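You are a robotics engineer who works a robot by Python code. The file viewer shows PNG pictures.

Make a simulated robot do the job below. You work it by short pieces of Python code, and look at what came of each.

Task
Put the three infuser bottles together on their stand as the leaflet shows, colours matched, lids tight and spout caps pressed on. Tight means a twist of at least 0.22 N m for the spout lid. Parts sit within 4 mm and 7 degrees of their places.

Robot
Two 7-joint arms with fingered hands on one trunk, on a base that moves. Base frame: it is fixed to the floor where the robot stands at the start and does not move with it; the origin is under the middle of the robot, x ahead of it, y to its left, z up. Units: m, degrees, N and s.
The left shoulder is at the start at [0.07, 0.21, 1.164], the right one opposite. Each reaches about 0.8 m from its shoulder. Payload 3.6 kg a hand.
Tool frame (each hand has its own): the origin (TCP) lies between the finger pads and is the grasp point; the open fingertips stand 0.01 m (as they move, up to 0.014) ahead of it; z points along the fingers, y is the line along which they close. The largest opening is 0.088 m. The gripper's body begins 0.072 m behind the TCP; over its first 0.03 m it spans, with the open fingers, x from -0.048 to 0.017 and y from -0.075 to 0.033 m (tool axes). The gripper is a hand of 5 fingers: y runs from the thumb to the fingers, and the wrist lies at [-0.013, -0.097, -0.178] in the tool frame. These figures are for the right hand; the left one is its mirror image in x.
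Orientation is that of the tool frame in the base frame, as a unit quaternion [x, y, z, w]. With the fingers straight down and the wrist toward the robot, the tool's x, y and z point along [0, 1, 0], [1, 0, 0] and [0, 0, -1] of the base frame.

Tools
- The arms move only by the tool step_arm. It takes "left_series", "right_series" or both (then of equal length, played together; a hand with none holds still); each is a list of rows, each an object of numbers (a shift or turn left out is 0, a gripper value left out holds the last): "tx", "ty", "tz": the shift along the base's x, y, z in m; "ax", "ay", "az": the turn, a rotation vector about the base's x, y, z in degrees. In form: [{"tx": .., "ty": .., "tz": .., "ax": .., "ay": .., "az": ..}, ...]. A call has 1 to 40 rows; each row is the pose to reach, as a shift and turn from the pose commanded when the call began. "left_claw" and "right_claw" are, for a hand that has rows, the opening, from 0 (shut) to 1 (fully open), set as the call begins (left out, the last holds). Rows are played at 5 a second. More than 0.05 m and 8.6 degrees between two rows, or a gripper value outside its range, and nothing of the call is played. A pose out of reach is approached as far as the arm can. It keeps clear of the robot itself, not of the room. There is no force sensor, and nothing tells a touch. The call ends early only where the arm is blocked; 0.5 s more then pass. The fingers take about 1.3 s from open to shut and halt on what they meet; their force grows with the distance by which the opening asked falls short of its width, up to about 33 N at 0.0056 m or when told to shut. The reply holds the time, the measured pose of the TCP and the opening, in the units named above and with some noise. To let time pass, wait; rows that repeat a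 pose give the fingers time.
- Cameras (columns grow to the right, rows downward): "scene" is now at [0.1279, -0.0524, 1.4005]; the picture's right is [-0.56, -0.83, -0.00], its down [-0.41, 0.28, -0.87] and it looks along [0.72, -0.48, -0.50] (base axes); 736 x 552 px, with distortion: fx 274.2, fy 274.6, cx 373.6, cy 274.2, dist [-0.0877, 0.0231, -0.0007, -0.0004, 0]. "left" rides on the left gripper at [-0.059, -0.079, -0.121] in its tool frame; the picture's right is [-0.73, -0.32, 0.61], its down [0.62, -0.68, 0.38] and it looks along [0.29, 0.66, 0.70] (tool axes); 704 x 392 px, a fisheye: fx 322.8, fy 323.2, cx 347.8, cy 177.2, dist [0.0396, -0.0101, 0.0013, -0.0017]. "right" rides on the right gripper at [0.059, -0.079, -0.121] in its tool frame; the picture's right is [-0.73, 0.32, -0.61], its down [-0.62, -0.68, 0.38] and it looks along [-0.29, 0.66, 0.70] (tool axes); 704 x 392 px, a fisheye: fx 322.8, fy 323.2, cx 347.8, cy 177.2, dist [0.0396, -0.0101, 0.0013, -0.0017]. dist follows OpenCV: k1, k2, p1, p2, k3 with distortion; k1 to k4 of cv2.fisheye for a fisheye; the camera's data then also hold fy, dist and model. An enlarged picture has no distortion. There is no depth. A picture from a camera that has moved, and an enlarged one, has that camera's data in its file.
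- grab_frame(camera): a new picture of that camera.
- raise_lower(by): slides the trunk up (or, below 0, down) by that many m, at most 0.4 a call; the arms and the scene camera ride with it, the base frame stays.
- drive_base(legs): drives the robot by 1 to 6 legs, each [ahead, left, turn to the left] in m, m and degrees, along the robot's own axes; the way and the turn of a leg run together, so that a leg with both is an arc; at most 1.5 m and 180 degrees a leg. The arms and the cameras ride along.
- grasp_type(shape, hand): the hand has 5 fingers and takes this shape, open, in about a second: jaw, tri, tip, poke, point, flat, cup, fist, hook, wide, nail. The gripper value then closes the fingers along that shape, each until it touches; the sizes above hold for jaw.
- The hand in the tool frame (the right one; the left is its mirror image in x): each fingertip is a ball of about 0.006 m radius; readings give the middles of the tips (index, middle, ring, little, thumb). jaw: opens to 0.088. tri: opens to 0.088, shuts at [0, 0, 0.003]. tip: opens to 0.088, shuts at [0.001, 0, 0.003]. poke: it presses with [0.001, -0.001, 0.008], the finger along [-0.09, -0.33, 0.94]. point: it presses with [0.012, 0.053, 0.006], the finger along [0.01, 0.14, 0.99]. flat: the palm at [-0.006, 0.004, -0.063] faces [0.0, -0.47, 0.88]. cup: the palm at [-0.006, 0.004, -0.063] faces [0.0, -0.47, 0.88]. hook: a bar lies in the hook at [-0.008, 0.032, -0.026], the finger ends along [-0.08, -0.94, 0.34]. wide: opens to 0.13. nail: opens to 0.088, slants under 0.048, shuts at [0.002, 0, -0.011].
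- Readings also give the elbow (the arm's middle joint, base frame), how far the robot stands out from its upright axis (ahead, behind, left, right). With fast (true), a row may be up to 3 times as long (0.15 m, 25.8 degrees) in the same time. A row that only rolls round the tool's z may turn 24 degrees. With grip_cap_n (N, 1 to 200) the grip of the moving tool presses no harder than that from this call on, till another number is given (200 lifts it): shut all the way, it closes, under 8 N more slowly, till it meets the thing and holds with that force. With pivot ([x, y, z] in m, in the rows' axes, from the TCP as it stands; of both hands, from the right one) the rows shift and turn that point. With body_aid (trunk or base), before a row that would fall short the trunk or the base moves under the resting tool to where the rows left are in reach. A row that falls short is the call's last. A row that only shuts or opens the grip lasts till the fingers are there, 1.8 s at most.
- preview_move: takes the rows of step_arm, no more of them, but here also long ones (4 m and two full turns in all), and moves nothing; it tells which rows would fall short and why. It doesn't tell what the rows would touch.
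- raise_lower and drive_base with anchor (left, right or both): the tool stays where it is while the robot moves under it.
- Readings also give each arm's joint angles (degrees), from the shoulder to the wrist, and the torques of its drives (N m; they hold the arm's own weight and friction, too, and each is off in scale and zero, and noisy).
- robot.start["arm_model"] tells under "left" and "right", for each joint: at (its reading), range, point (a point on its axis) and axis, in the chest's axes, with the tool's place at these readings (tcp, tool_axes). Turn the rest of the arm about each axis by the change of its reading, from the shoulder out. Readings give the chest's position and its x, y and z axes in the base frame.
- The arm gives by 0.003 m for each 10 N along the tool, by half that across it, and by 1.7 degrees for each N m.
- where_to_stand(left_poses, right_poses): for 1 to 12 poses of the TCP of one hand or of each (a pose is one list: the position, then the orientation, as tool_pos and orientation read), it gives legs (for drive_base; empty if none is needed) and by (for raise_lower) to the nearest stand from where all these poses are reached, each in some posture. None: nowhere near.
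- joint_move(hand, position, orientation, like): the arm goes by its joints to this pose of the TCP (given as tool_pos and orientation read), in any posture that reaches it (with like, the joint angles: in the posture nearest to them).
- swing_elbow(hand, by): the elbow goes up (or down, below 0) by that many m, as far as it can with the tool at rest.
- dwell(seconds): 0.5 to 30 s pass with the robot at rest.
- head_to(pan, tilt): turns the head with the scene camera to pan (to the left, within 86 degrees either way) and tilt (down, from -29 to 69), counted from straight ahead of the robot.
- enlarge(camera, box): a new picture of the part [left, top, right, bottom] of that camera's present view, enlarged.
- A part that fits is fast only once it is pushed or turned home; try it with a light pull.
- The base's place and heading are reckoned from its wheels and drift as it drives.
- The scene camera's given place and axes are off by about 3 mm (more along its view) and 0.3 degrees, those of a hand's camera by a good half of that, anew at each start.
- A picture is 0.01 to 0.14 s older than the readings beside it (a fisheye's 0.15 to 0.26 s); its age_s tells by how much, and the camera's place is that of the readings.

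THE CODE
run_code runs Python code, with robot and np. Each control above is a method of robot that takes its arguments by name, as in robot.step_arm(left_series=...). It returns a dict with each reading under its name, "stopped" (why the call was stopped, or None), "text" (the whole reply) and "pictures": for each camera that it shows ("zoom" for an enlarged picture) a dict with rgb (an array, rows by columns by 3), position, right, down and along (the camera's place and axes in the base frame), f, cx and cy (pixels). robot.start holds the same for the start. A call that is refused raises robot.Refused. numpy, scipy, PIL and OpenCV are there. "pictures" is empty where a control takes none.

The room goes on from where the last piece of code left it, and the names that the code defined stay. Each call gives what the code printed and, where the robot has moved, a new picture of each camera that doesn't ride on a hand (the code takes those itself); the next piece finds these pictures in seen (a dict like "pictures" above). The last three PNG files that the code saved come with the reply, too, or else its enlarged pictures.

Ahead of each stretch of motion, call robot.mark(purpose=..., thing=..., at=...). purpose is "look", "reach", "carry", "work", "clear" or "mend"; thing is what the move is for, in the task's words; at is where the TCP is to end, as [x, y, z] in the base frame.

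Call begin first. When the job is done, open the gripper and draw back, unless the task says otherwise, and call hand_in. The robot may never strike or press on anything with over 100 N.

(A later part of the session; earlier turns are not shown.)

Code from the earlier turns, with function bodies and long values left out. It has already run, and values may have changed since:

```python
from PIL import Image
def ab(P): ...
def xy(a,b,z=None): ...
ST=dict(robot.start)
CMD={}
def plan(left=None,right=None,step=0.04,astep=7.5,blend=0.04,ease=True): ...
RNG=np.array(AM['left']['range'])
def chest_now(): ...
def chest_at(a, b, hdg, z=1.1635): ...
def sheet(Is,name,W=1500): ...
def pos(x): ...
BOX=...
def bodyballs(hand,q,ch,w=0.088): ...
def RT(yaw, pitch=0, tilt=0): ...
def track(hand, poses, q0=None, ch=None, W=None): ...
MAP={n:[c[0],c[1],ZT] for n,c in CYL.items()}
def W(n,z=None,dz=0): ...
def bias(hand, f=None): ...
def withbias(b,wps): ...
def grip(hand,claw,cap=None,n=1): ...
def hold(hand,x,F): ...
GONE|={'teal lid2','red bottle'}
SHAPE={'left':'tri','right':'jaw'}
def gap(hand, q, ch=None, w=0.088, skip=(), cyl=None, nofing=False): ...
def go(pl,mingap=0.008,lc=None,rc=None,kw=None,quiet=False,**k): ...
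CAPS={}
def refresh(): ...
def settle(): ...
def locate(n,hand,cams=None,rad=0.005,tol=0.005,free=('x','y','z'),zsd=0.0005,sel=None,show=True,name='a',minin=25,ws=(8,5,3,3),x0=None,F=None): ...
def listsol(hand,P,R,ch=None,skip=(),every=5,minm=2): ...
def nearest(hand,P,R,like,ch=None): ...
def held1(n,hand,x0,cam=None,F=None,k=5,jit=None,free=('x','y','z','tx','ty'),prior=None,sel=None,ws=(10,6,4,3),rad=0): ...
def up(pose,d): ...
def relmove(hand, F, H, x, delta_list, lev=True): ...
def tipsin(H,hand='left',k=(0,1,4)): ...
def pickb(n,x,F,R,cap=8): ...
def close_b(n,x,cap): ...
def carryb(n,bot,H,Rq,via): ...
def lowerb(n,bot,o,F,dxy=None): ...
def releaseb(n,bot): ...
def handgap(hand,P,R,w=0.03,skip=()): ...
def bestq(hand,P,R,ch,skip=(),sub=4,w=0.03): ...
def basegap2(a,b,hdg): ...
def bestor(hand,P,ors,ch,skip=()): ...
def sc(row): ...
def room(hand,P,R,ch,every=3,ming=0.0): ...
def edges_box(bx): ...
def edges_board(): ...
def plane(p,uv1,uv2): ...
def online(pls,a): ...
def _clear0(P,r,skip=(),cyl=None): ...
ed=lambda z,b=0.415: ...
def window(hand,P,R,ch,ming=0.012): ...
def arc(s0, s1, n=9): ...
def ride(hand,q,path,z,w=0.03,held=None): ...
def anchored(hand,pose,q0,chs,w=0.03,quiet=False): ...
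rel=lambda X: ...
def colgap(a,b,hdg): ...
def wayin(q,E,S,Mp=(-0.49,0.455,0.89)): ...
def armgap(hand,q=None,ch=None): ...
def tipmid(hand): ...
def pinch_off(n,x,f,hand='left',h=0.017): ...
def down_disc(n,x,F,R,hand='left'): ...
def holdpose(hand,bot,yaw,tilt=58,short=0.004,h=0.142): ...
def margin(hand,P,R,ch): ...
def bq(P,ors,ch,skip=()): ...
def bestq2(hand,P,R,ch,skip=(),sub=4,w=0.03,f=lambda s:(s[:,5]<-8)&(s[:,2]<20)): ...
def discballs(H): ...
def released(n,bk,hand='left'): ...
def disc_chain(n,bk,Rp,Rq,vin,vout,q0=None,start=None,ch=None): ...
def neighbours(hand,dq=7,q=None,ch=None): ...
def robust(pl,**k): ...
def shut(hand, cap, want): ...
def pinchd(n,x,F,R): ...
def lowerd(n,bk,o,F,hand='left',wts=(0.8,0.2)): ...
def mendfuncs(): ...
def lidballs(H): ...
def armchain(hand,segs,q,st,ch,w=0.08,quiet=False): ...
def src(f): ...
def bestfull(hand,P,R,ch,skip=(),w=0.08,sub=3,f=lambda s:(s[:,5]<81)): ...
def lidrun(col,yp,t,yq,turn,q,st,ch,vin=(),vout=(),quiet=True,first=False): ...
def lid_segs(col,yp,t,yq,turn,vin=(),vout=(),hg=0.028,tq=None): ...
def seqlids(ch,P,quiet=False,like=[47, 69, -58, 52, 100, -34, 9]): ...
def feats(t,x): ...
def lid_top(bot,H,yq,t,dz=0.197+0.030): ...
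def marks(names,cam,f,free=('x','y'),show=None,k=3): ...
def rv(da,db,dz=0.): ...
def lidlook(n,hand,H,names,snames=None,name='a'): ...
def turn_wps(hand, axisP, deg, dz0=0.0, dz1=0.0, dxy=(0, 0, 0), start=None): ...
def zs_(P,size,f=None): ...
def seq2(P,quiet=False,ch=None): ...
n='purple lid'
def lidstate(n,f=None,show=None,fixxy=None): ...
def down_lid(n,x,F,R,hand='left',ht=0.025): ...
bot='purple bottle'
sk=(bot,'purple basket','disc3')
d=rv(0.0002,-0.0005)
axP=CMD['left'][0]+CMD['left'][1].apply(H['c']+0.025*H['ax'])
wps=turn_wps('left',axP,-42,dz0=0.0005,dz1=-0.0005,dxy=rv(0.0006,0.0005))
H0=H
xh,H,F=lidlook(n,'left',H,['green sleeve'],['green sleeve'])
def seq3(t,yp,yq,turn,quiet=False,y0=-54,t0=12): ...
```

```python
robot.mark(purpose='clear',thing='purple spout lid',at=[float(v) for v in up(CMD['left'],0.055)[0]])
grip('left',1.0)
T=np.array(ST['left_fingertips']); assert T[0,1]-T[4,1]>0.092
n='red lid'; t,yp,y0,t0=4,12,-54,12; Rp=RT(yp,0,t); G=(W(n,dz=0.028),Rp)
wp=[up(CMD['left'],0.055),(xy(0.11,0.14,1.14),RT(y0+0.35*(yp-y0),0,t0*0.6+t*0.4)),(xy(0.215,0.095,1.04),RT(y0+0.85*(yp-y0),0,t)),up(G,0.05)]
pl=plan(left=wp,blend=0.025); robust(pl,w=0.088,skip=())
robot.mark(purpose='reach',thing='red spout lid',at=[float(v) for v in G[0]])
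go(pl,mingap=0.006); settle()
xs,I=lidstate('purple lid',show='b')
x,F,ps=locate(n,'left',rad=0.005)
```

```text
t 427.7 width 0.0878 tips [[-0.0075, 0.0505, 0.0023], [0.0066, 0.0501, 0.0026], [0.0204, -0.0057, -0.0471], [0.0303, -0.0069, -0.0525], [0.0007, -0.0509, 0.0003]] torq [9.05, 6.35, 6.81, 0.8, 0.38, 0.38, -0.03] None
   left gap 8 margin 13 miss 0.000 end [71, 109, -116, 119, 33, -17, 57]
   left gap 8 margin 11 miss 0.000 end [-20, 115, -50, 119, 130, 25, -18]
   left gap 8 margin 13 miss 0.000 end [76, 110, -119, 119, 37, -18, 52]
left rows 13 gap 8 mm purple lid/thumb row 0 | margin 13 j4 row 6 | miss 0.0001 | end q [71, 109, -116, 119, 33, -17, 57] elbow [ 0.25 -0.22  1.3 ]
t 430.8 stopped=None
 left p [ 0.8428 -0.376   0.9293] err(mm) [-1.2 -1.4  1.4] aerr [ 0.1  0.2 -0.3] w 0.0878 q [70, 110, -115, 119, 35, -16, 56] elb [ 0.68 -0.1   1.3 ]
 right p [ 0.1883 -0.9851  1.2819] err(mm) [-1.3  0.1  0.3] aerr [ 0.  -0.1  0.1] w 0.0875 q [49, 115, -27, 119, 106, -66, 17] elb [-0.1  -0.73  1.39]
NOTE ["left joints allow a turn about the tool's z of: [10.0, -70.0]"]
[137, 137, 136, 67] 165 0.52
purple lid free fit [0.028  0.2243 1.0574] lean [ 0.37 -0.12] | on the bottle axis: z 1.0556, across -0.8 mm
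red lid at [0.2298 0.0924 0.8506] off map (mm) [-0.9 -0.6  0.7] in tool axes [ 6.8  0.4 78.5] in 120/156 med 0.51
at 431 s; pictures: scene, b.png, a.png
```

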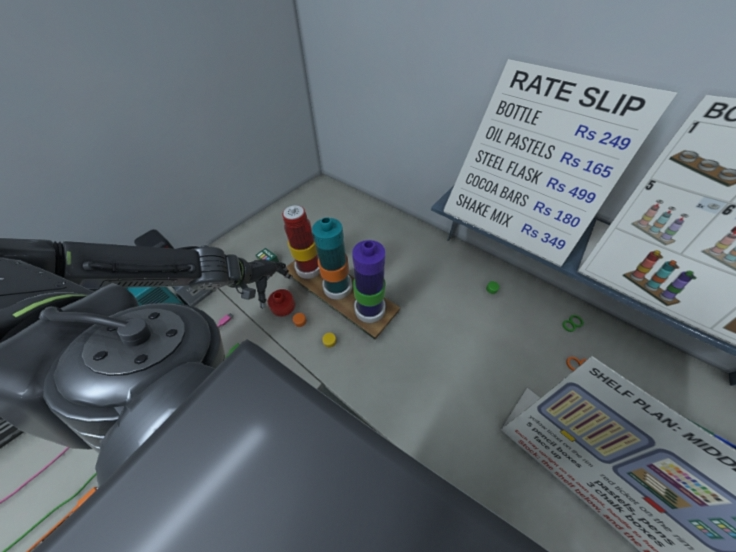

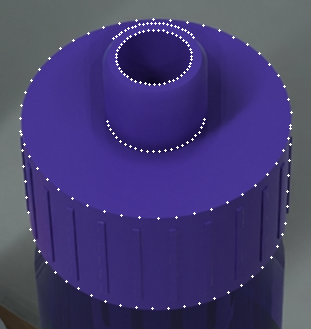

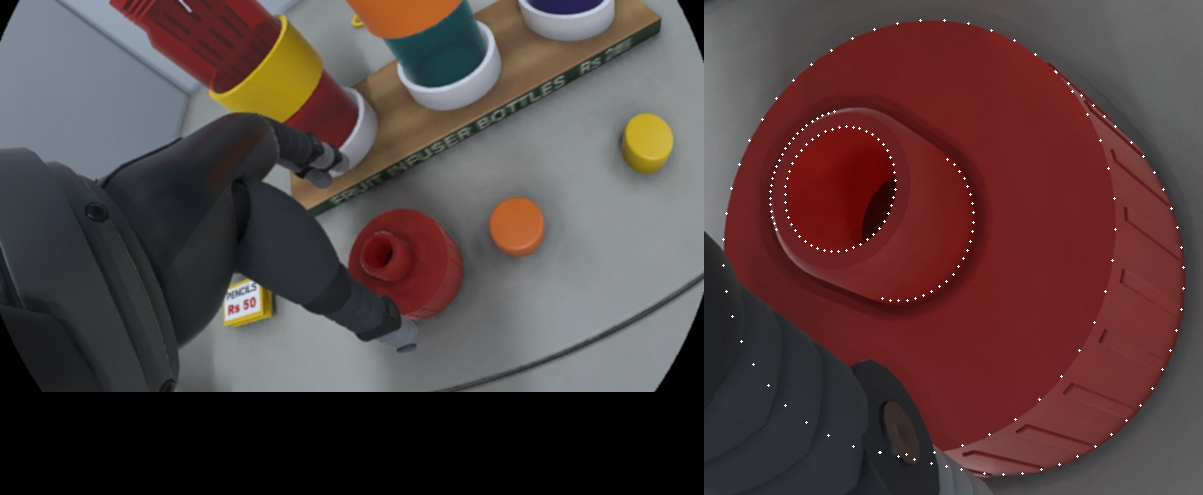

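```python
def down_lid(n,x,F,R,hand='left',ht=0.0255):
    b=bias(hand,F[hand]); P=pos(x)+[0,0,ht]-R.apply([0,0.,0.003])
    go(plan(**{hand:withbias(b,[(P+[0,0,0.022],R),(P,R)])},blend=0.01),mingap=0.003,skip=(n,),w=0.088); settle()
    x2,F2,ps=locate(n,hand,x0={k:x[k] for k in 'xyz'},rad=0,tol=0.005); H=hold(hand,x2,F2); h,r=tipsin(H,hand); assert r.min()>0.043 and 0.019<h.mean()<0.029; return x2,F2,H
x,F,H=down_lid(n,x,F,Rp)
shut('left',8,0.081); settle()
x2,H,F,I=held1(n,'left',H,k=4); tipsin(H); sheet([Image.fromarray(F['left']['rgb']),I],'a')
```

```text
left rows 2 gap 5 mm red lid spout/fold row 1 | margin 8 j3 row 1 | miss 0.0000 | end q [90, 105, -139, 112, 17, -15, 70] elbow [ 0.25 -0.21  1.27]
t 432.3 stopped=None
 left p [ 0.8463 -0.3721  0.8774] err(mm) [ 1.3  1.6 -0.1] aerr [-0.1 -0.2  0. ] w 0.0878 q [90, 105, -139, 112, 16, -14, 70] elb [ 0.69 -0.11  1.27]
 right p [ 0.1881 -0.9851  1.2819] err(mm) [-1.5  0.1  0.3] aerr [ 0.  -0.1  0.1] w 0.0875 q [49, 115, -27, 119, 106, -66, 17] elb [-0.1  -0.73  1.39]
NOTE ["left joints allow a turn about the tool's z of: [310.0, -130.0]"]
red lid at [0.2308 0.0928 0.8513] off map (mm) [1.  0.3 0.7] in tool axes [-0.8 -0.7 27.1] in 83/121 med 0.46 
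tips: height [25.3 24.1 26.4] radius [51.3 51.5 50.4]
t 434.7 width 0.0583 tips [[-0.008, 0.0358, 0.0024], [0.0071, 0.0359, 0.0031], [0.0205, -0.0057, -0.0496], [0.03, -0.0057, -0.0551], [0.0003, -0.036, 0.0024]] torq [1.52, 0.62, 4.84, 1.18, -0.17, 0.27, -0.01] None
tip distance 71.8
[104, 104, 103, 41] 126 0.39
  left red lid room [0.2309 0.0935 0.8518] lean [0.06 0.14] in tool [-1.   0.1 26.6] [-0.065  0.002 -0.998] sd {'x': 0.05, 'y': 0.06, 'z': 0.08, 'tx': 1.2, 'ty': 1.15} 
tips: height [24.6 23.  23.9] radius [36.  37.  36.3]
at 435 s; pictures: scene, a.png
```

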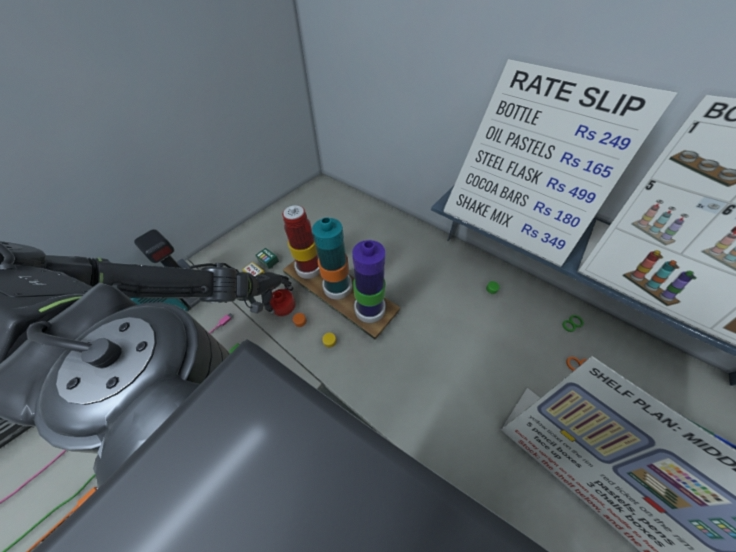

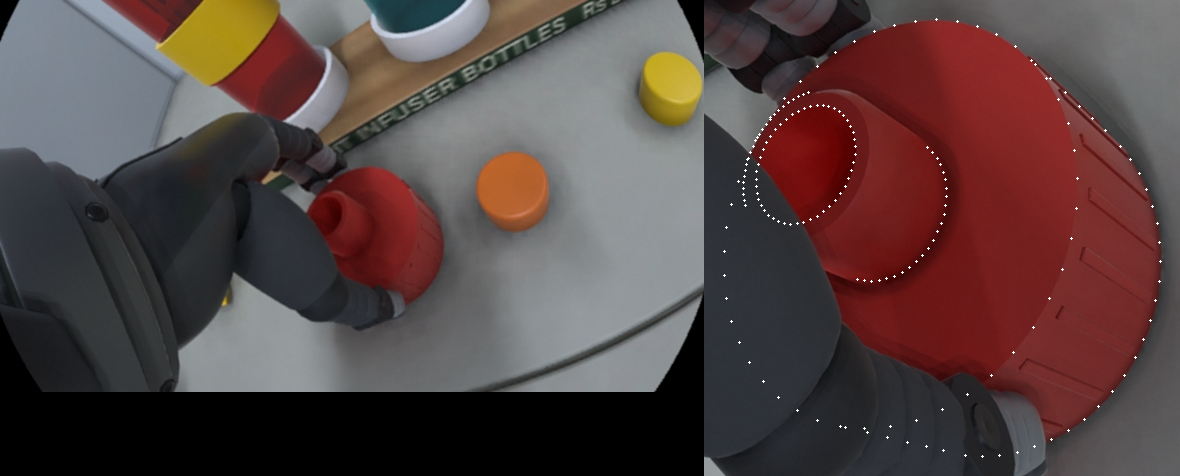

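```python
bot='red bottle'; yq=30; top=lid_top(bot,H,yq,t)
wp=[up(CMD['left'],0.06),(xy(0.24,0.10,1.08),RT(yp-0.3*(yp-yq),0,t)),(xy(0.248,0.145,1.137),RT(yp-0.6*(yp-yq),0,t)),up(top,0.012),top]
GONE.add(n); refresh(); hb={'left':lidballs(H)}
pl=plan(left=wp,blend=0.03); robust(pl,w=0.07,held=hb,hskip=('table',))
robot.mark(purpose='carry',thing='red spout lid',at=[float(v) for v in top[0]-[0,0,0.039]])
go(pl,mingap=0.005,w=0.07,held=hb,hskip=('table',)); settle()
xh,H,F=lidlook(n,'left',H,['yellow sleeve','ringR','teal lid'],['yellow sleeve','teal lid'])
```

```text
left gap 18 margin 13 miss 0.000 end [46, 101, -50, 115, 70, -54, 52]
   left gap 18 margin 14 miss 0.000 end [17, 111, -31, 115, 74, -42, 57]
   left gap 18 margin 9 miss 0.000 end [63, 99, -65, 115, 68, -58, 50]
left rows 11 gap 28 mm table/finger row 0 | margin 13 j3 row 0 | miss 0.0001 | end q [46, 101, -50, 115, 70, -54, 52] elbow [ 0.26 -0.16  1.33] | held gap 18 disc1 knob row 9
t 438.0 stopped=None
 left p [ 0.9422 -0.4652  1.1211] err(mm) [0.6 1.6 0.2] aerr [-0.1  0.1  0.2] w 0.0585 q [44, 102, -49, 115, 71, -54, 51] elb [ 0.72 -0.14  1.33]
 right p [ 0.1882 -0.9852  1.2818] err(mm) [-1.4  0.   0.2] aerr [ 0.  -0.1  0.1] w 0.0875 q [48, 115, -27, 119, 106, -67, 17] elb [-0.1  -0.73  1.39]
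NOTE ["left joints allow a turn about the tool's z of: [80.0, -30.0]"]
[92, 89, 89] 120 0.65
  left red lid room [0.2598 0.224  1.0942] lean [-0.    0.02] in tool [-0.7  0.1 26.8] [-0.065 -0.001 -0.998] sd {'x': 0.08, 'y': 0.07, 'z': 0.1, 'tx': 1.26, 'ty': 1.53} 
[101, 100, 100] 131 0.46
  scene red lid room [0.2576 0.2223 1.0957] lean [0.35 0.51] in tool [-1.8 -2.5 25.4] [-0.054  0.    -0.999] sd {'x': 0.42, 'y': 0.09, 'z': 0.28, 'tx': 2.66, 'ty': 2.0} 
  scene lid at the hand camera height [0.2593 0.2233 1.0942]
[27, 27] 46 0.46
   left yellow sleeve off map a,b,z [-0.9 -0.   0. ] in 27/46 {'x': 0.03, 'y': 0.04}
[70, 70] 78 0.28
   left ringR off map a,b,z [-1.1 -0.3  0. ] in 70/78 {'x': 0.02, 'y': 0.03}
[138, 138] 171 0.39
   left teal lid off map a,b,z [-0.1 -0.4  0. ] in 138/171 {'x': 0.03, 'y': 0.03}
[48, 48] 50 0.3
   scene yellow sleeve off map a,b,z [-0.5  0.1  0. ] in 48/50 {'x': 0.07, 'y': 0.05}
[117, 117] 171 0.27
   scene teal lid off map a,b,z [ 0.9 -0.6  0. ] in 117/171 {'x': 0.03, 'y': 0.03}
at 439 s; pictures: scene, a.png
```

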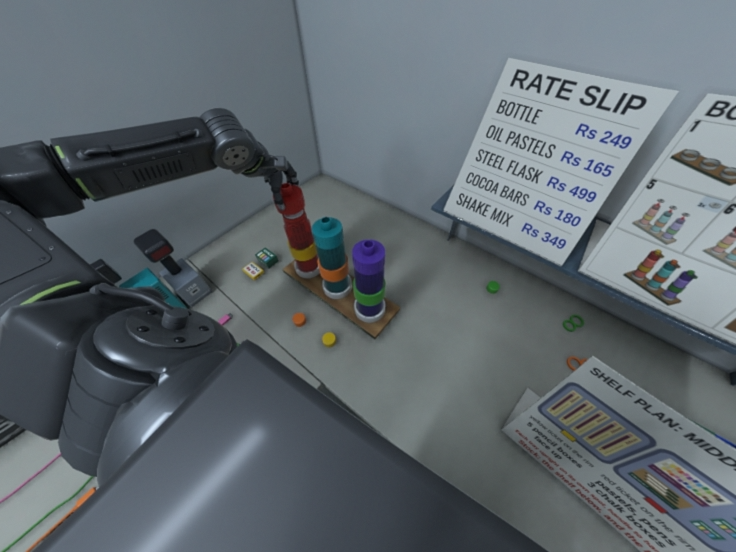

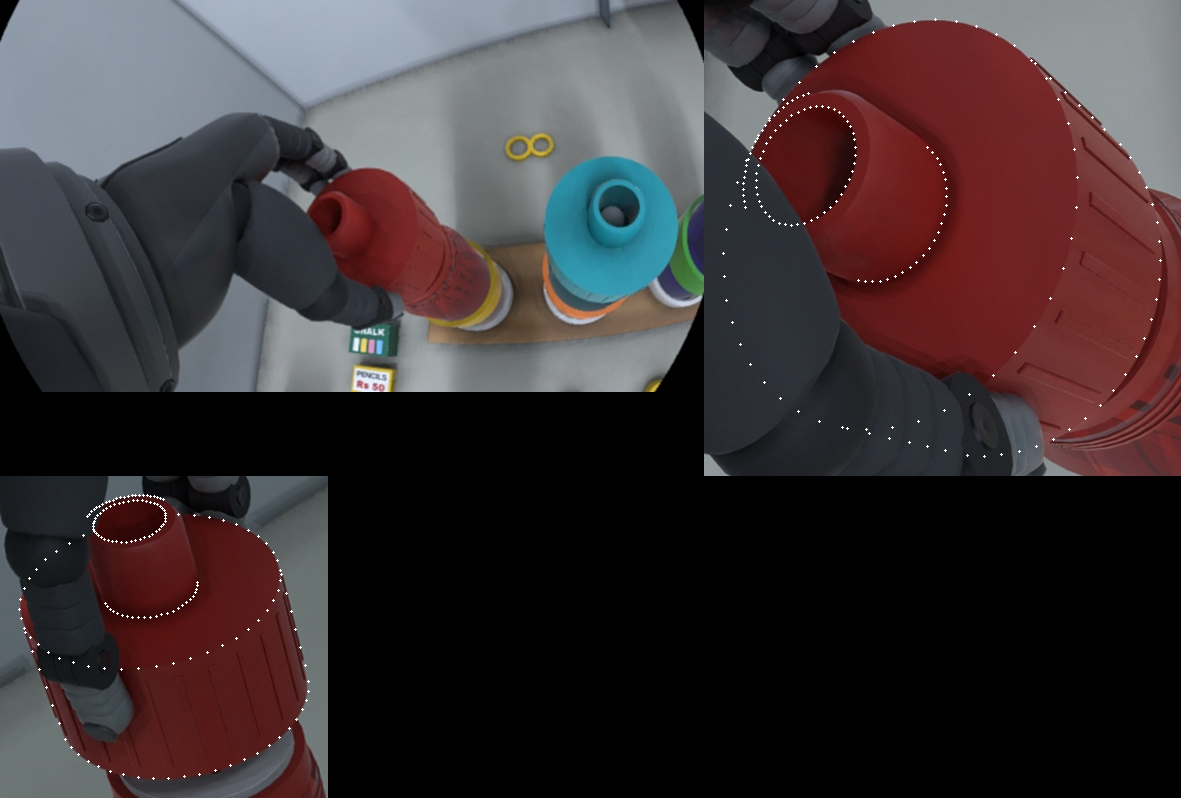

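```python
d=rv(-0.0006,0.0014); sk=(bot,'red basket','disc1')
wps,b=relmove('left',F,H,xh,[d+[0,0,-0.004],d+[0,0,1.078-xh['z']]])
go(plan(left=wps,blend=0.003,step=0.015),mingap=0.005,skip=sk,w=0.07); settle()
xh,H,F=lidlook(n,'left',H,['yellow sleeve','ringR','teal lid'],['yellow sleeve'])
```

```text
left rows 2 gap 45 mm disc1 knob/fold row 1 | margin 28 j6 row 0 | miss 0.0001 | end q [43, 101, -50, 115, 68, -52, 54] elbow [ 0.26 -0.16  1.33]
t 439.5 stopped=None
 left p [ 0.9435 -0.4668  1.105 ] err(mm) [1.6 1.5 0.3] aerr [-0.2  0.1  0. ] w 0.0591 q [43, 102, -50, 114, 68, -51, 53] elb [ 0.72 -0.15  1.33]
 right p [ 0.1885 -0.9854  1.2817] err(mm) [-1.1 -0.2  0.1] aerr [ 0.  -0.1  0.1] w 0.0875 q [48, 115, -27, 119, 106, -67, 17] elb [-0.1  -0.73  1.39]
NOTE ["left joints allow a turn about the tool's z of: [90.0, -30.0]"]
[88, 88, 88] 115 0.5
  left red lid room [0.2591 0.226  1.0772] lean [-0.04  0.22] in tool [-1.3  0.1 26.9] [-0.063 -0.003 -0.998] sd {'x': 0.08, 'y': 0.08, 'z': 0.1, 'tx': 1.3, 'ty': 1.61} 
[99, 98, 98] 127 0.4
  scene red lid room [0.2578 0.2244 1.0791] lean [0.42 0.63] in tool [-1.7 -1.9 25. ] [-0.053  0.001 -0.999] sd {'x': 0.42, 'y': 0.09, 'z': 0.3, 'tx': 2.75, 'ty': 2.07} 
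  scene lid at the hand camera height [0.2599 0.2257 1.0772]
[29, 29] 42 0.53
   left yellow sleeve off map a,b,z [-1.2  0.5  0. ] in 29/42 {'x': 0.03, 'y': 0.04}
[23, 22] 43 0.93
   left ringR off map a,b,z [0.3 0.1 0. ] in 23/43 {'x': 0.04, 'y': 0.05}
[146, 146] 170 0.22
   left teal lid off map a,b,z [-0.1 -0.2  0. ] in 146/170 {'x': 0.02, 'y': 0.03}
[49, 49] 50 0.31
   scene yellow sleeve off map a,b,z [-0.5  0.2  0. ] in 49/50 {'x': 0.07, 'y': 0.05}
at 440 s; pictures: scene, a.png
```

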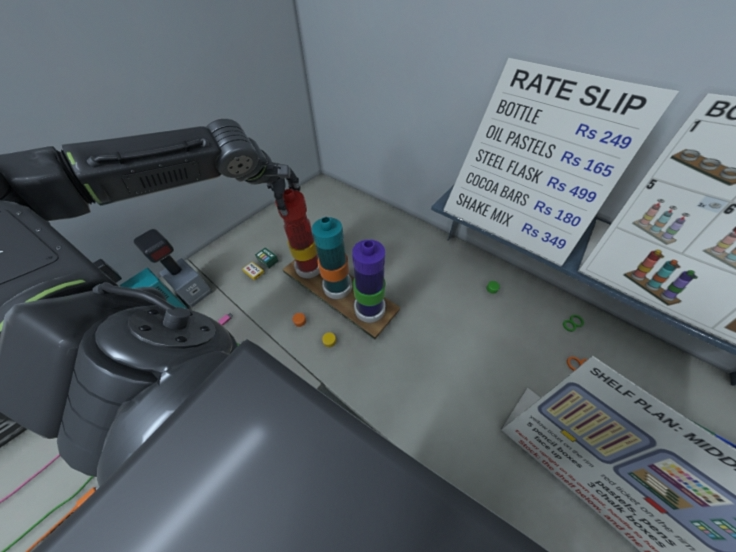

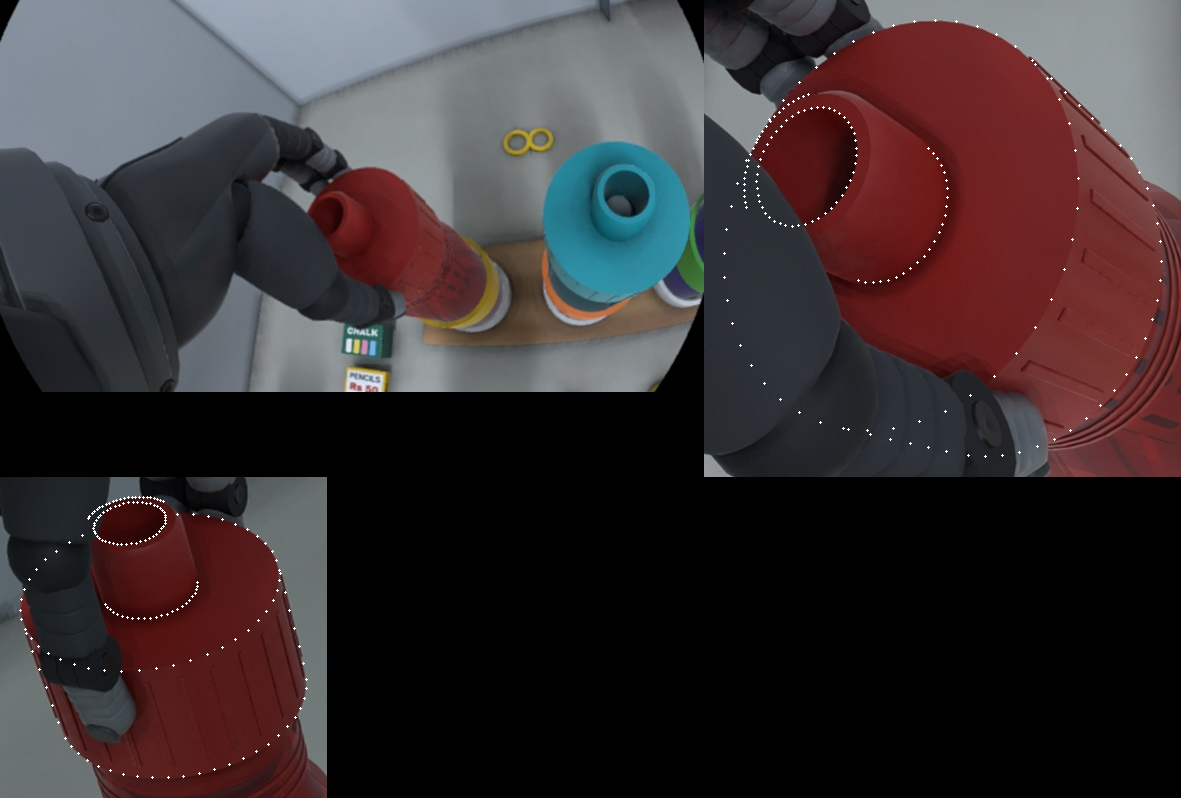

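```python
d=rv(-0.0004,-0.0004)
wps,b=relmove('left',F,H,xh,[d+[0,0,-0.003],d+[0,0,1.0535-xh['z']]]); H0=H
go(plan(left=wps,blend=0.002,step=0.008),mingap=0.005,skip=sk,w=0.07); settle(); print(ST['left_joint torques'])
xh,H,F=lidlook(n,'left',H,['yellow sleeve','teal lid'],['yellow sleeve']); print('slip',np.round((H['c']-H0['c'])*1000,1))
```

```text
left rows 5 gap 24 mm disc1 knob/fold row 4 | margin 29 j6 row 0 | miss 0.0001 | end q [41, 100, -53, 115, 64, -49, 56] elbow [ 0.26 -0.16  1.32]
t 441.4 stopped=None
 left p [ 0.9402 -0.4665  1.0824] err(mm) [-1.1  1.8  1.5] aerr [-0.3 -0.1  0. ] w 0.0572 q [41, 101, -53, 114, 65, -49, 56] elb [ 0.73 -0.15  1.33]
 right p [ 0.1889 -0.9843  1.2816] err(mm) [-0.7  0.9  0. ] aerr [ 0.  -0.1  0.1] w 0.0875 q [48, 115, -27, 119, 106, -67, 17] elb [-0.1  -0.73  1.39]
NOTE ["left joints allow a turn about the tool's z of: [90.0, -30.0]"]
[3.79, 9.03, 5.59, -1.15, -0.24, 0.15, -0.01]
[97, 96, 94] 119 0.52
  left red lid room [0.2586 0.2255 1.0578] lean [ 0.38 -0.01] in tool [-1.2  0.  26.4] [-0.061  0.008 -0.998] sd {'x': 0.06, 'y': 0.06, 'z': 0.1, 'tx': 1.36, 'ty': 1.38} 
[93, 92, 92] 123 0.42
  scene red lid room [0.2559 0.2235 1.0586] lean [0.69 0.37] in tool [-2.5 -3.1 25.7] [-0.053  0.01  -0.999] sd {'x': 0.45, 'y': 0.09, 'z': 0.33, 'tx': 2.86, 'ty': 2.02} 
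  scene lid at the hand camera height [0.2568 0.224  1.0578]
[44, 44] 58 0.57
   left yellow sleeve off map a,b,z [0.1 1.1 0. ] in 44/58 {'x': 0.03, 'y': 0.04}
[89, 89] 170 0.97
   left teal lid off map a,b,z [0.  0.4 0. ] in 89/170 {'x': 0.03, 'y': 0.03}
[50, 50] 50 0.19
   scene yellow sleeve off map a,b,z [0.3 0.7 0. ] in 50/50 {'x': 0.06, 'y': 0.05}
slip [ 0.1 -0.1 -0.5]
at 442 s; pictures: scene, a.png
```

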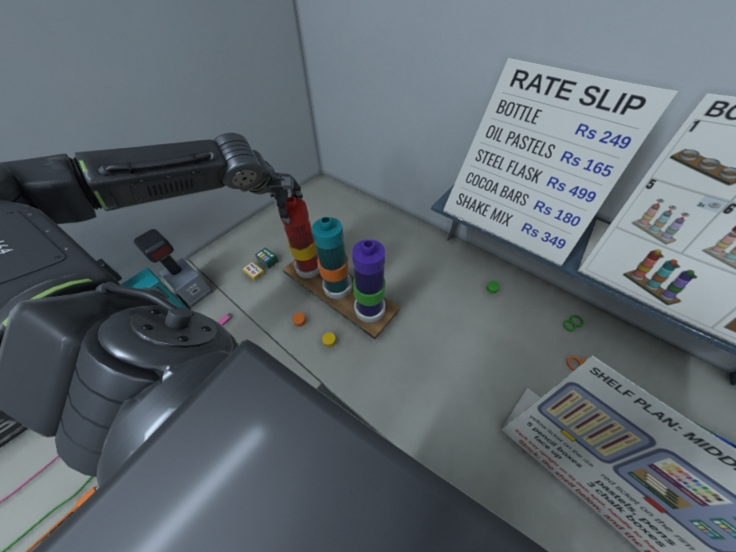

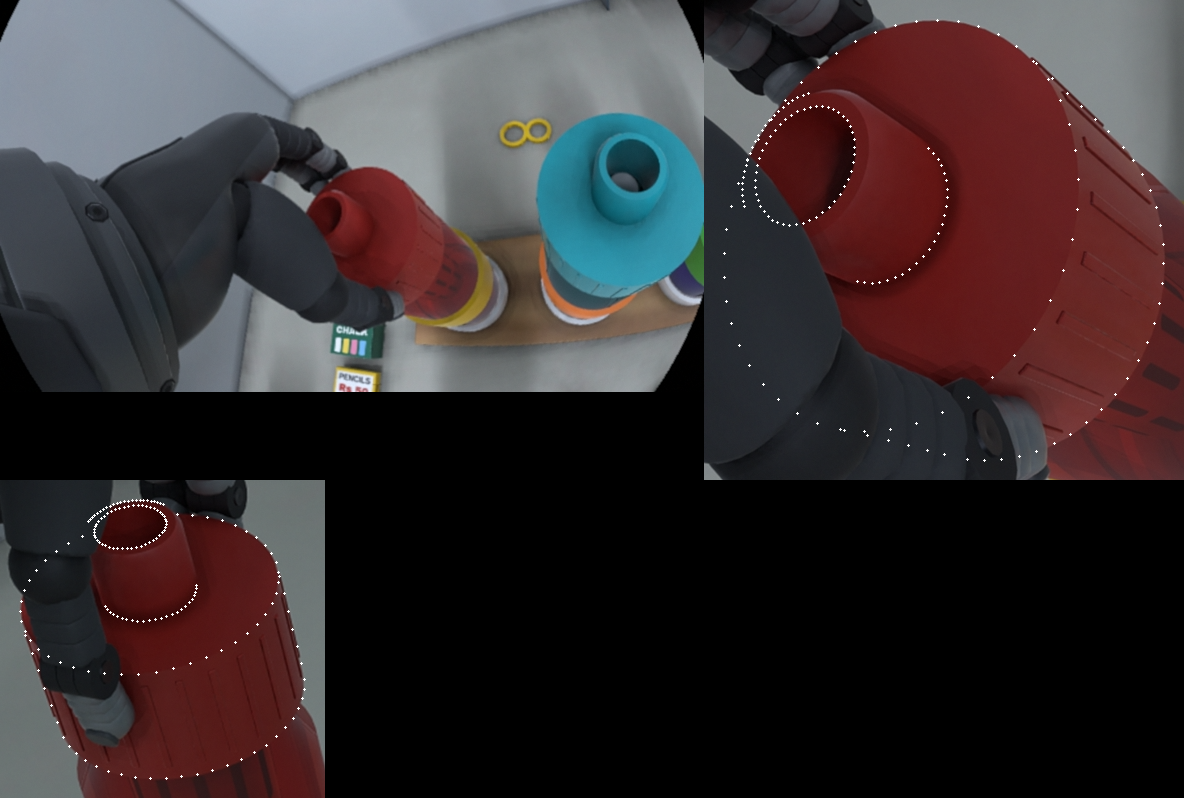

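```python
axP=CMD['left'][0]+CMD['left'][1].apply(H['c']+0.025*H['ax'])
wps=turn_wps('left',axP,-62,dz0=0.0,dz1=-0.0012)
robot.mark(purpose='work',thing='red spout lid',at=[float(v) for v in wps[-1][0]])
go(plan(left=wps,blend=0.0),mingap=0.005,skip=sk,w=0.07); settle(); print(ST['left_joint torques']); H0=H
xh,H,F=lidlook(n,'left',H,['yellow sleeve','teal lid'],['yellow sleeve']); print('slip',np.round((H['c']-H0['c'])*1000,1))
GONE.discard(n); MAP[n]=[*MAP[bot][:2],1.056]; refresh()
print(BOX); print(CAPS)
```

```text
left rows 10 gap 23 mm disc1 knob/fold row 9 | margin 22 j6 row 9 | miss 0.0001 | end q [47, 92, -54, 89, 121, -59, -49] elbow [ 0.26 -0.13  1.29]
t 444.5 stopped=None
 left p [ 0.9436 -0.4703  1.0829] err(mm) [0.5 0.2 3.2] aerr [-0.1 -0.1  0.2] w 0.0577 q [47, 92, -53, 89, 121, -59, -49] elb [ 0.75 -0.17  1.29]
 right p [ 0.1887 -0.984   1.2817] err(mm) [-0.9  1.2  0.1] aerr [ 0.  -0.1  0.1] w 0.0875 q [48, 115, -27, 119, 106, -67, 17] elb [-0.1  -0.73  1.39]
NOTE ["left joints allow a turn about the tool's z of: [20.0, -90.0]"]
[4.01, 8.09, 4.74, 0.11, -0.04, 0.0, -0.06]
[94, 94, 93] 122 0.63
  left red lid room [0.2578 0.2251 1.0552] lean [ 0.28 -0.5 ] in tool [-1.1 -0.3 25.9] [-0.055  0.008 -0.998] sd {'x': 0.05, 'y': 0.07, 'z': 0.09, 'tx': 1.34, 'ty': 1.38} 
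[121, 120, 120] 154 0.41
  scene red lid room [0.2575 0.2248 1.0568] lean [ 0.65 -0.14] in tool [-1.7 -0.4 24.3] [-0.048  0.002 -0.999] sd {'x': 0.47, 'y': 0.08, 'z': 0.32, 'tx': 2.26, 'ty': 1.71} 
  scene lid at the hand camera height [0.2592 0.2259 1.0552]
[44, 44] 60 0.39
   left yellow sleeve off map a,b,z [-1.2  0.5  0. ] in 44/60 {'x': 0.03, 'y': 0.03}
[116, 116] 161 0.43
   left teal lid off map a,b,z [ 0.5 -1.6  0. ] in 116/161 {'x': 0.02, 'y': 0.02}
[50, 50] 50 0.3
   scene yellow sleeve off map a,b,z [0.5 1.2 0. ] in 50/50 {'x': 0.06, 'y': 0.05}
slip [ 0.  -0.3 -0.5]
{'table': (-1.6, 0.62, 0, 0.63, 0.82, np.float64(0.8498796560836811)), 'table2': (0.005, 0.62, -1.4, 0, 0.82, np.float64(0.8498796560836811)), 'wallB': (-2, 1, 0.62, 0.9, 0, 3), 'wallA': (0.612, 0.9, -2, 1, 0, 3), 'shelf': (-0.8, 0.002, 0.412, 0.63, 1.084, 1.108), 'bracket': (-0.018, -0.004, 0.585, 0.63, 0.85, 1.08), 'signs1': (-0.78, -0.03, 0.455, 0.63, 1.09, 1.19), 'signs2': (-0.78, -0.03, 0.485, 0.63, 1.19, 1.28), 'signs3': (-0.78, -0.03, 0.52, 0.63, 1.28, 1.38), 'rack': (-1.4, -0.875, 0.25, 0.63, 0.85, 1.0), 'scanner': (0.43, 0.6, -0.09, 0.0, 0.85, 1.06), 'devices': (0.36, 0.62, -1.2, -0.02, 0.85, 1.0), 'display': (0.42, 0.62, -1.2, -0.12, 0.85, 1.08), 'chalk': (0.36, 0.425, 0.08, 0.195, 0.85, 0.88), 'stand': (-0.035, 0.325, 0.165, 0.28, 0.85, 0.867), 'tray': (-0.84, -0.55, 0.305, 0.43, 0.852, 0.872), 'bracket2': (-0.8, -0.78, 0.58, 0.63, np.float64(0.8520743300895967), 1.08), 'steprack': (-1.4, -0.8, 0.0, 0.3, 0.85, 1.0), 'chalk2': (-0.83, -0.66, 0.32, 0.425, 0.852, 0.887), 'rack2': (-1.4, -0.875, 0.31, 0.63, 0.85, 1.12), 'rack3': (-1.4, -0.875, 0.37, 0.63, 0.85, 1.25)}
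{}
at 445 s; pictures: scene, a.png
```

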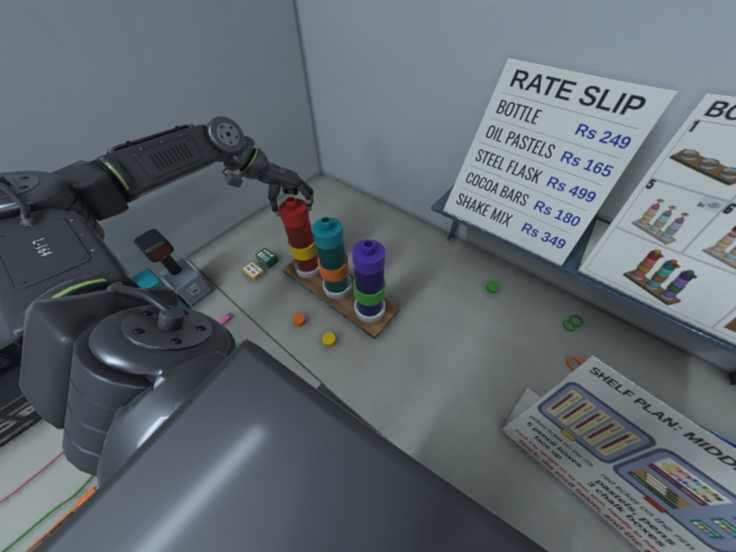

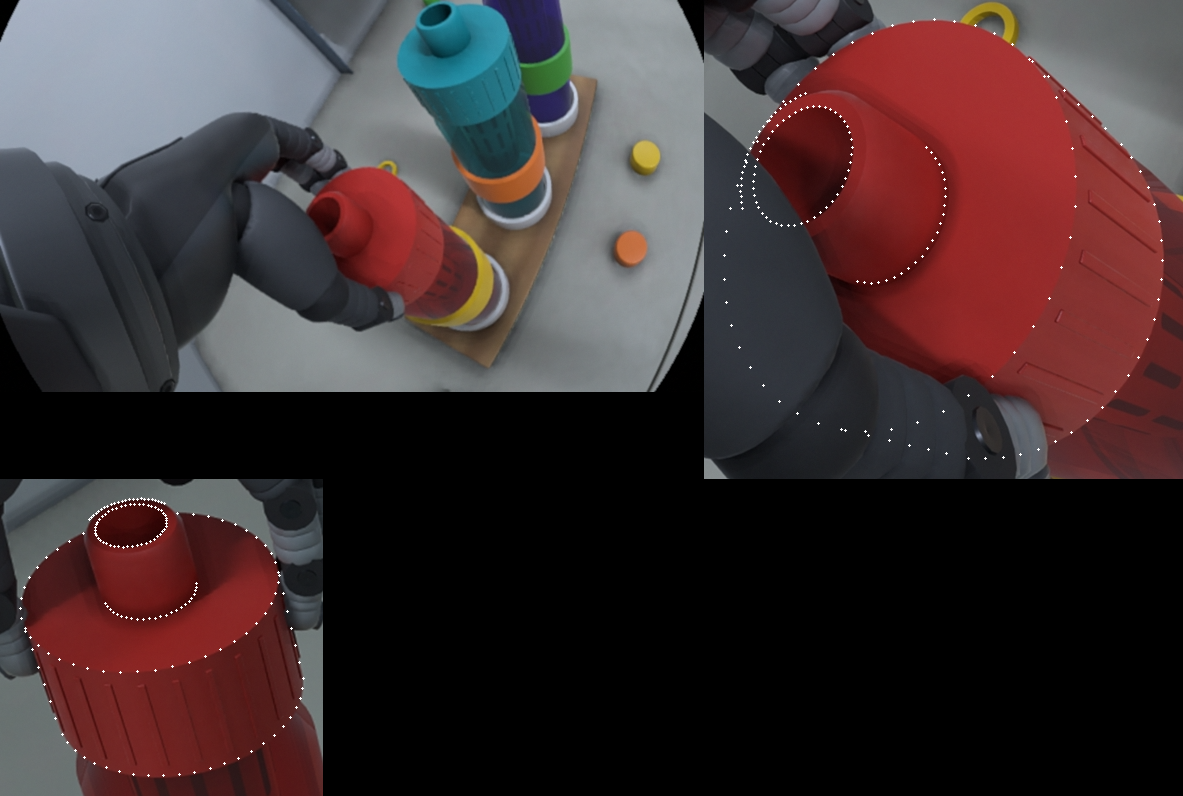

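```python
print('start origin in room',ab(np.zeros(3)))
SHAPE['right']='tri'
def hh(ql,qr,ch,wl=0.07,wr=0.088):
    A,Na=bodyballs('left',ql,ch,wl); B,Nb=bodyballs('right',qr,ch,wr); D=np.linalg.norm(A[:,None,:3]-B[None,:,:3],axis=2)-A[:,None,3]-B[None,:,3]; i,j=np.unravel_index(D.argmin(),D.shape); return D[i,j],Na[i],Nb[j]
def stroke_range(bot,ch,t,like,y0,ql=None,minm=8,ming=0.015,dz=0.028,pitch=0):
    P=W(bot,z=1.053+dz); q0=nearest('right',P,RT(y0,pitch,t),like,ch); sk=(bot.split()[0]+' lid',bot,bot.split()[0]+' basket','disc1','disc2','disc3'); out=[]
    for sg in(1,-1):
        q=q0.copy(); last=(y0,q0,'')
        for y in np.arange(y0+sg*5,y0+sg*200,sg*5):
            (q,e),=track('right',[(P,RT(y,pitch,t))],q,ch); m=np.minimum(q-RNG[:,0],RNG[:,1]-q); g=gap('right',q,ch,0.088,sk); h_=hh(ql,q,ch) if ql is not None else (9,)
            why='miss' if e>0.001 else 'j%d'%(m.argmin()+1) if m.min()<minm or q[3]<20 else str(g[1:]) if g[0]<ming else str(h_[1:]) if h_[0]<ming else ''
            if why: last=(last[0],last[1],why); break
            last=(y,q.copy(),'')
        out.append(last)
    return q0,out
for B_,z_ in (((-0.22,-0.22,50),1.286),((-0.22,-0.22,50),1.24)):
    ch=chest_at(*B_,z_); print('==',B_,z_,basegap2(*B_))
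    for bot in ('red bottle','teal bottle','purple bottle'):
        s=''
        for y in range(30,121,15):
            P,R=holdpose('left',bot,y); b=bestfull('left',P,R,ch); hg=handgap('left',P,R,0.088,(bot,bot.split()[0]+' basket'))
            s+=' %d:'%y+('--' if b is None else 'm%.0f/g%.0f'%b[0][1:3])+'/h%.0f'%(hg[0]*1000)
        print(bot,'L',s)
        for t in (0,-15):
            s=''
            for y in range(-60,181,20):
                b=bestfull('right',W(bot,z=1.081),RT(y,0,t),ch); s+=' %d:'%y+('--' if b is None else 'm%.0f/g%.0f'%b[0][1:3])
            print('   R',t,s)
```

```text
start origin in room [-0.2662 -0.6858  0.    ]
== (-0.22, -0.22, 50) 1.286 0.054450170231536116
red bottle L  30:m34/g62/h20 45:m44/g77/h20 60:m48/g103/h20 75:m42/g114/h20 90:m28/g89/h20 105:m17/g59/h20 120:m8/g30/h2
   R 0  -60:-- -40:-- -20:-- 0:m7/g129 20:m14/g129 40:m24/g120 60:m32/g110 80:m36/g106 100:m38/g108 120:m30/g117 140:-- 160:-- 180:--
   R -15  -60:-- -40:-- -20:m7/g129 0:m16/g129 20:m23/g110 40:m30/g99 60:m40/g97 80:m40/g100 100:m29/g112 120:-- 140:-- 160:-- 180:--
teal bottle L  30:m43/g91/h-6 45:m46/g114/h17 60:m44/g114/h20 75:m28/g114/h20 90:m18/g87/h20 105:m9/g57/h20 120:--/h2
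   R 0  -60:-- -40:-- -20:-- 0:m9/g129 20:m13/g129 40:m20/g120 60:m28/g109 80:m35/g106 100:m38/g108 120:m36/g117 140:m25/g129 160:m12/g130 180:--
   R -15  -60:-- -40:-- -20:m8/g129 0:m13/g128 20:m19/g110 40:m28/g98 60:m37/g97 80:m40/g100 100:m37/g113 120:m24/g126 140:m9/g130 160:-- 180:--
purple bottle L  30:m40/g92/h-5 45:m40/g114/h17 60:m29/g114/h20 75:m20/g103/h20 90:m9/g107/h20 105:--/h20 120:--/h20
   R 0  -60:-- -40:-- -20:-- 0:m6/g129 20:m10/g129 40:m15/g129 60:m17/g129 80:m20/g129 100:m27/g129 120:m34/g129 140:m27/g121 160:m17/g114 180:m8/g123
   R -15  -60:-- -40:-- -20:m5/g129 0:m5/g129 20:m13/g129 40:m14/g129 60:m19/g130 80:m27/g130 100:m36/g124 120:m26/g102 140:m16/g97 160:m5/g111 180:--
== (-0.22, -0.22, 50) 1.24 0.054450170231536116
red bottle L  30:m38/g60/h20 45:m48/g76/h20 60:m50/g99/h20 75:m38/g104/h20 90:m23/g89/h20 105:m14/g59/h20 120:m8/g30/h2
   R 0  -60:-- -40:-- -20:-- 0:m6/g129 20:m16/g129 40:m22/g120 60:m30/g110 80:m34/g106 100:m34/g108 120:m26/g117 140:-- 160:-- 180:--
   R -15  -60:-- -40:-- -20:m6/g129 0:m14/g129 20:m21/g111 40:m31/g99 60:m38/g97 80:m36/g100 100:m26/g110 120:-- 140:-- 160:-- 180:--
teal bottle L  30:m45/g91/h-6 45:m48/g114/h17 60:m39/g114/h20 75:m22/g74/h20 90:m13/g71/h20 105:m6/g57/h20 120:--/h2
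   R 0  -60:-- -40:-- -20:-- 0:m9/g129 20:m14/g129 40:m20/g119 60:m25/g109 80:m34/g106 100:m37/g108 120:m32/g117 140:m22/g129 160:m9/g130 180:--
   R -15  -60:-- -40:-- -20:m6/g129 0:m14/g128 20:m18/g110 40:m27/g98 60:m35/g97 80:m39/g100 100:m33/g113 120:m24/g124 140:m7/g130 160:-- 180:--
purple bottle L  30:m41/g92/h-5 45:m40/g114/h17 60:m23/g114/h20 75:m15/g59/h20 90:m5/g74/h20 105:--/h20 120:--/h20
   R 0  -60:-- -40:-- -20:-- 0:m7/g129 20:m10/g129 40:m15/g129 60:m16/g129 80:m20/g129 100:m27/g115 120:m30/g118 140:m21/g121 160:m14/g114 180:m5/g125
   R -15  -60:-- -40:-- -20:m5/g129 0:m6/g129 20:m12/g129 40:m14/g129 60:m19/g130 80:m27/g102 100:m33/g115 120:m24/g102 140:m13/g97 160:-- 180:--
at 445 s; pictures: none, as the robot has not moved
```

```python
B_=(-0.22,-0.22,50); ch=chest_at(*B_,1.286)
QL={}
for bot,y in (('red bottle',60),('teal bottle',55),('purple bottle',52)):
    P,R=holdpose('left',bot,y); print(bot,'left'); listsol('left',P,R,ch,every=7,minm=20); QL[bot]=bestfull('left',P,R,ch)[0][3]
    print(' right'); listsol('right',W(bot,z=1.081),RT(85,0,0),ch,every=7,minm=15)
```

```text
red bottle left
d 0.511
   [32, -2, -16, 75, 34, -46, 40] m21 elbow [ 0.1  -0.2   1.04] gap 108
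   [37, 9, -34, 75, 39, -38, 56] m32 elbow [ 0.14 -0.23  1.06] gap 103
   [46, 18, -53, 75, 41, -30, 74] m41 elbow [ 0.19 -0.25  1.09] gap 100
   [57, 24, -74, 75, 36, -22, 97] m47 elbow [ 0.22 -0.25  1.14] gap 101
   [71, 25, -96, 75, 17, -15, 135] m37 elbow [ 0.24 -0.24  1.19] gap 105
   [37, 9, -34, 75, -141, 38, -124] m23 elbow [ 0.14 -0.23  1.06] gap 103
   [46, 18, -53, 75, -139, 30, -106] m25 elbow [ 0.19 -0.25  1.09] gap 100
 right
d 0.525
   [108, 14, -129, 69, 113, -30, 13] m18 elbow [-0.11  0.21  1.36] gap 106
   [97, 20, -109, 69, 92, -42, 17] m38 elbow [-0.13  0.23  1.32] gap 106
   [85, 22, -87, 69, 76, -54, 16] m27 elbow [-0.13  0.24  1.26] gap 104
   [73, 19, -65, 69, 61, -65, 10] m16 elbow [-0.13  0.23  1.21] gap 71
teal bottle left
d 0.463
   [23, -2, -29, 90, 25, -48, 54] m21 elbow [ 0.06 -0.23  1.01] gap 112
   [32, 10, -45, 90, 25, -41, 74] m33 elbow [ 0.12 -0.25  1.04] gap 114
   [44, 18, -63, 90, 22, -35, 96] m41 elbow [ 0.18 -0.25  1.08] gap 114
   [58, 23, -83, 90, 14, -30, 123] m46 elbow [ 0.22 -0.25  1.13] gap 114
 right
d 0.428
   [115, 36, -130, 100, 85, -30, 34] m17 elbow [-0.22  0.26  1.38] gap 106
   [97, 43, -104, 100, 76, -46, 30] m35 elbow [-0.24  0.28  1.31] gap 106
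   [75, 43, -75, 100, 66, -62, 23] m19 elbow [-0.24  0.28  1.23] gap 101
   [106, 41, -116, 100, -100, 39, -148] m24 elbow [-0.23  0.28  1.34] gap 106
   [85, 44, -88, 100, -110, 55, -154] m18 elbow [-0.24  0.28  1.27] gap 106
purple bottle left
d 0.431
   [18, -3, -43, 99, 10, -49, 70] m20 elbow [ 0.03 -0.24  1.  ] gap 100
   [30, 7, -58, 99, 9, -46, 92] m30 elbow [ 0.1  -0.24  1.03] gap 114
   [44, 14, -75, 99, 6, -44, 115] m37 elbow [ 0.16 -0.23  1.07] gap 114
   [60, 15, -93, 99, 2, -43, 139] m33 elbow [ 0.2  -0.21  1.13] gap 114
 right
d 0.341
   [119, 59, -131, 122, 73, -37, 35] m16 elbow [-0.34  0.28  1.36] gap 129
   [82, 65, -86, 122, 70, -55, 27] m22 elbow [-0.36  0.29  1.27] gap 107
   [111, 62, -120, 122, -108, 42, -147] m22 elbow [-0.35  0.29  1.33] gap 129
   [70, 64, -73, 122, -112, 60, -155] m17 elbow [-0.36  0.28  1.24] gap 82
at 445 s; pictures: none, as the robot has not moved
```

```python
QL={'red bottle':[52,21,-64,75,39,-26,85],'teal bottle':[44,18,-63,90,22,-35,96],'purple bottle':[44,14,-75,99,6,-44,115]}
for bot,y in (('red bottle',60),('teal bottle',55),('purple bottle',52)):
    ql=nearest('left',*holdpose('left',bot,y),QL[bot],ch)
    for t in (0,-10):
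      for like in ({'red bottle':[97,20,-109,69,92,-42,17],'teal bottle':[100,42,-108,100,76,-44,30],'purple bottle':[105,63,-113,122,70,-45,30]}[bot],{'red bottle':[104,17,-121,69,103,-35,15],'teal bottle':[109,39,-121,100,81,-36,32],'purple bottle':[115,60,-126,122,72,-39,34]}[bot]):
        q0,out=stroke_range(bot,ch,t,like,85,ql); print(bot,t,np.round(q0).astype(int).tolist(),[(o[0],np.round(o[1]).astype(int).tolist(),o[2]) for o in out],'hh',[round(hh(ql,o[1],ch)[0]*1000) for o in out],round(hh(ql,q0,ch)[0]*1000))
```

```text
red bottle 0 [97, 20, -109, 69, 92, -42, 17] [(85, [97, 20, -109, 69, 92, -42, 17], "('red lid spout', np.str_('fold'))"), (85, [97, 20, -109, 69, 92, -42, 17], "('red lid spout', np.str_('fold'))")] hh [26, 26] 26
red bottle 0 [104, 17, -121, 69, 103, -35, 16] [(85, [104, 17, -121, 69, 103, -35, 16], "('red lid spout', np.str_('fold'))"), (85, [104, 17, -121, 69, 103, -35, 16], "('red lid spout', np.str_('fold'))")] hh [26, 26] 26
red bottle -10 [95, 21, -107, 64, 108, -41, 6] [(85, [95, 21, -107, 64, 108, -41, 6], "('red lid spout', np.str_('fold'))"), (85, [95, 21, -107, 64, 108, -41, 6], "('red lid spout', np.str_('fold'))")] hh [26, 26] 26
red bottle -10 [101, 18, -120, 64, 122, -35, 2] [(85, [101, 18, -120, 64, 122, -35, 2], "('red lid spout', np.str_('fold'))"), (85, [101, 18, -120, 64, 122, -35, 2], "('red lid spout', np.str_('fold'))")] hh [26, 26] 26
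teal bottle 0 [100, 42, -108, 100, 77, -44, 31] [(85, [100, 42, -108, 100, 77, -44, 31], "('teal lid spout', np.str_('fold'))"), (85, [100, 42, -108, 100, 77, -44, 31], "('teal lid spout', np.str_('fold'))")] hh [24, 24] 24
teal bottle 0 [108, 40, -120, 100, 81, -37, 33] [(85, [108, 40, -120, 100, 81, -37, 33], "('teal lid spout', np.str_('fold'))"), (85, [108, 40, -120, 100, 81, -37, 33], "('teal lid spout', np.str_('fold'))")] hh [24, 24] 24
teal bottle -10 [97, 44, -106, 96, 92, -41, 20] [(85, [97, 44, -106, 96, 92, -41, 20], "('teal lid spout', np.str_('fold'))"), (85, [97, 44, -106, 96, 92, -41, 20], "('teal lid spout', np.str_('fold'))")] hh [25, 25] 25
teal bottle -10 [108, 41, -122, 96, 101, -31, 18] [(85, [108, 41, -122, 96, 101, -31, 18], "('teal lid spout', np.str_('fold'))"), (85, [108, 41, -122, 96, 101, -31, 18], "('teal lid spout', np.str_('fold'))")] hh [25, 25] 25
purple bottle 0 [106, 63, -114, 122, 72, -45, 32] [(85, [106, 63, -114, 122, 72, -45, 32], "('purple lid spout', np.str_('fold'))"), (85, [106, 63, -114, 122, 72, -45, 32], "('purple lid spout', np.str_('fold'))")] hh [22, 22] 22
purple bottle 0 [115, 61, -125, 122, 73, -40, 34] [(85, [115, 61, -125, 122, 73, -40, 34], "('purple lid spout', np.str_('fold'))"), (85, [115, 61, -125, 122, 73, -40, 34], "('purple lid spout', np.str_('fold'))")] hh [22, 22] 22
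purple bottle -10 [102, 65, -110, 117, 87, -41, 21] [(85, [102, 65, -110, 117, 87, -41, 21], "('purple lid spout', np.str_('fold'))"), (85, [102, 65, -110, 117, 87, -41, 21], "('purple lid spout', np.str_('fold'))")] hh [22, 22] 22
purple bottle -10 [112, 63, -123, 117, 90, -36, 21] [(85, [112, 63, -123, 117, 90, -36, 21], "('purple lid spout', np.str_('fold'))"), (85, [112, 63, -123, 117, 90, -36, 21], "('purple lid spout', np.str_('fold'))")] hh [22, 22] 22
at 445 s; pictures: none, as the robot has not moved
```

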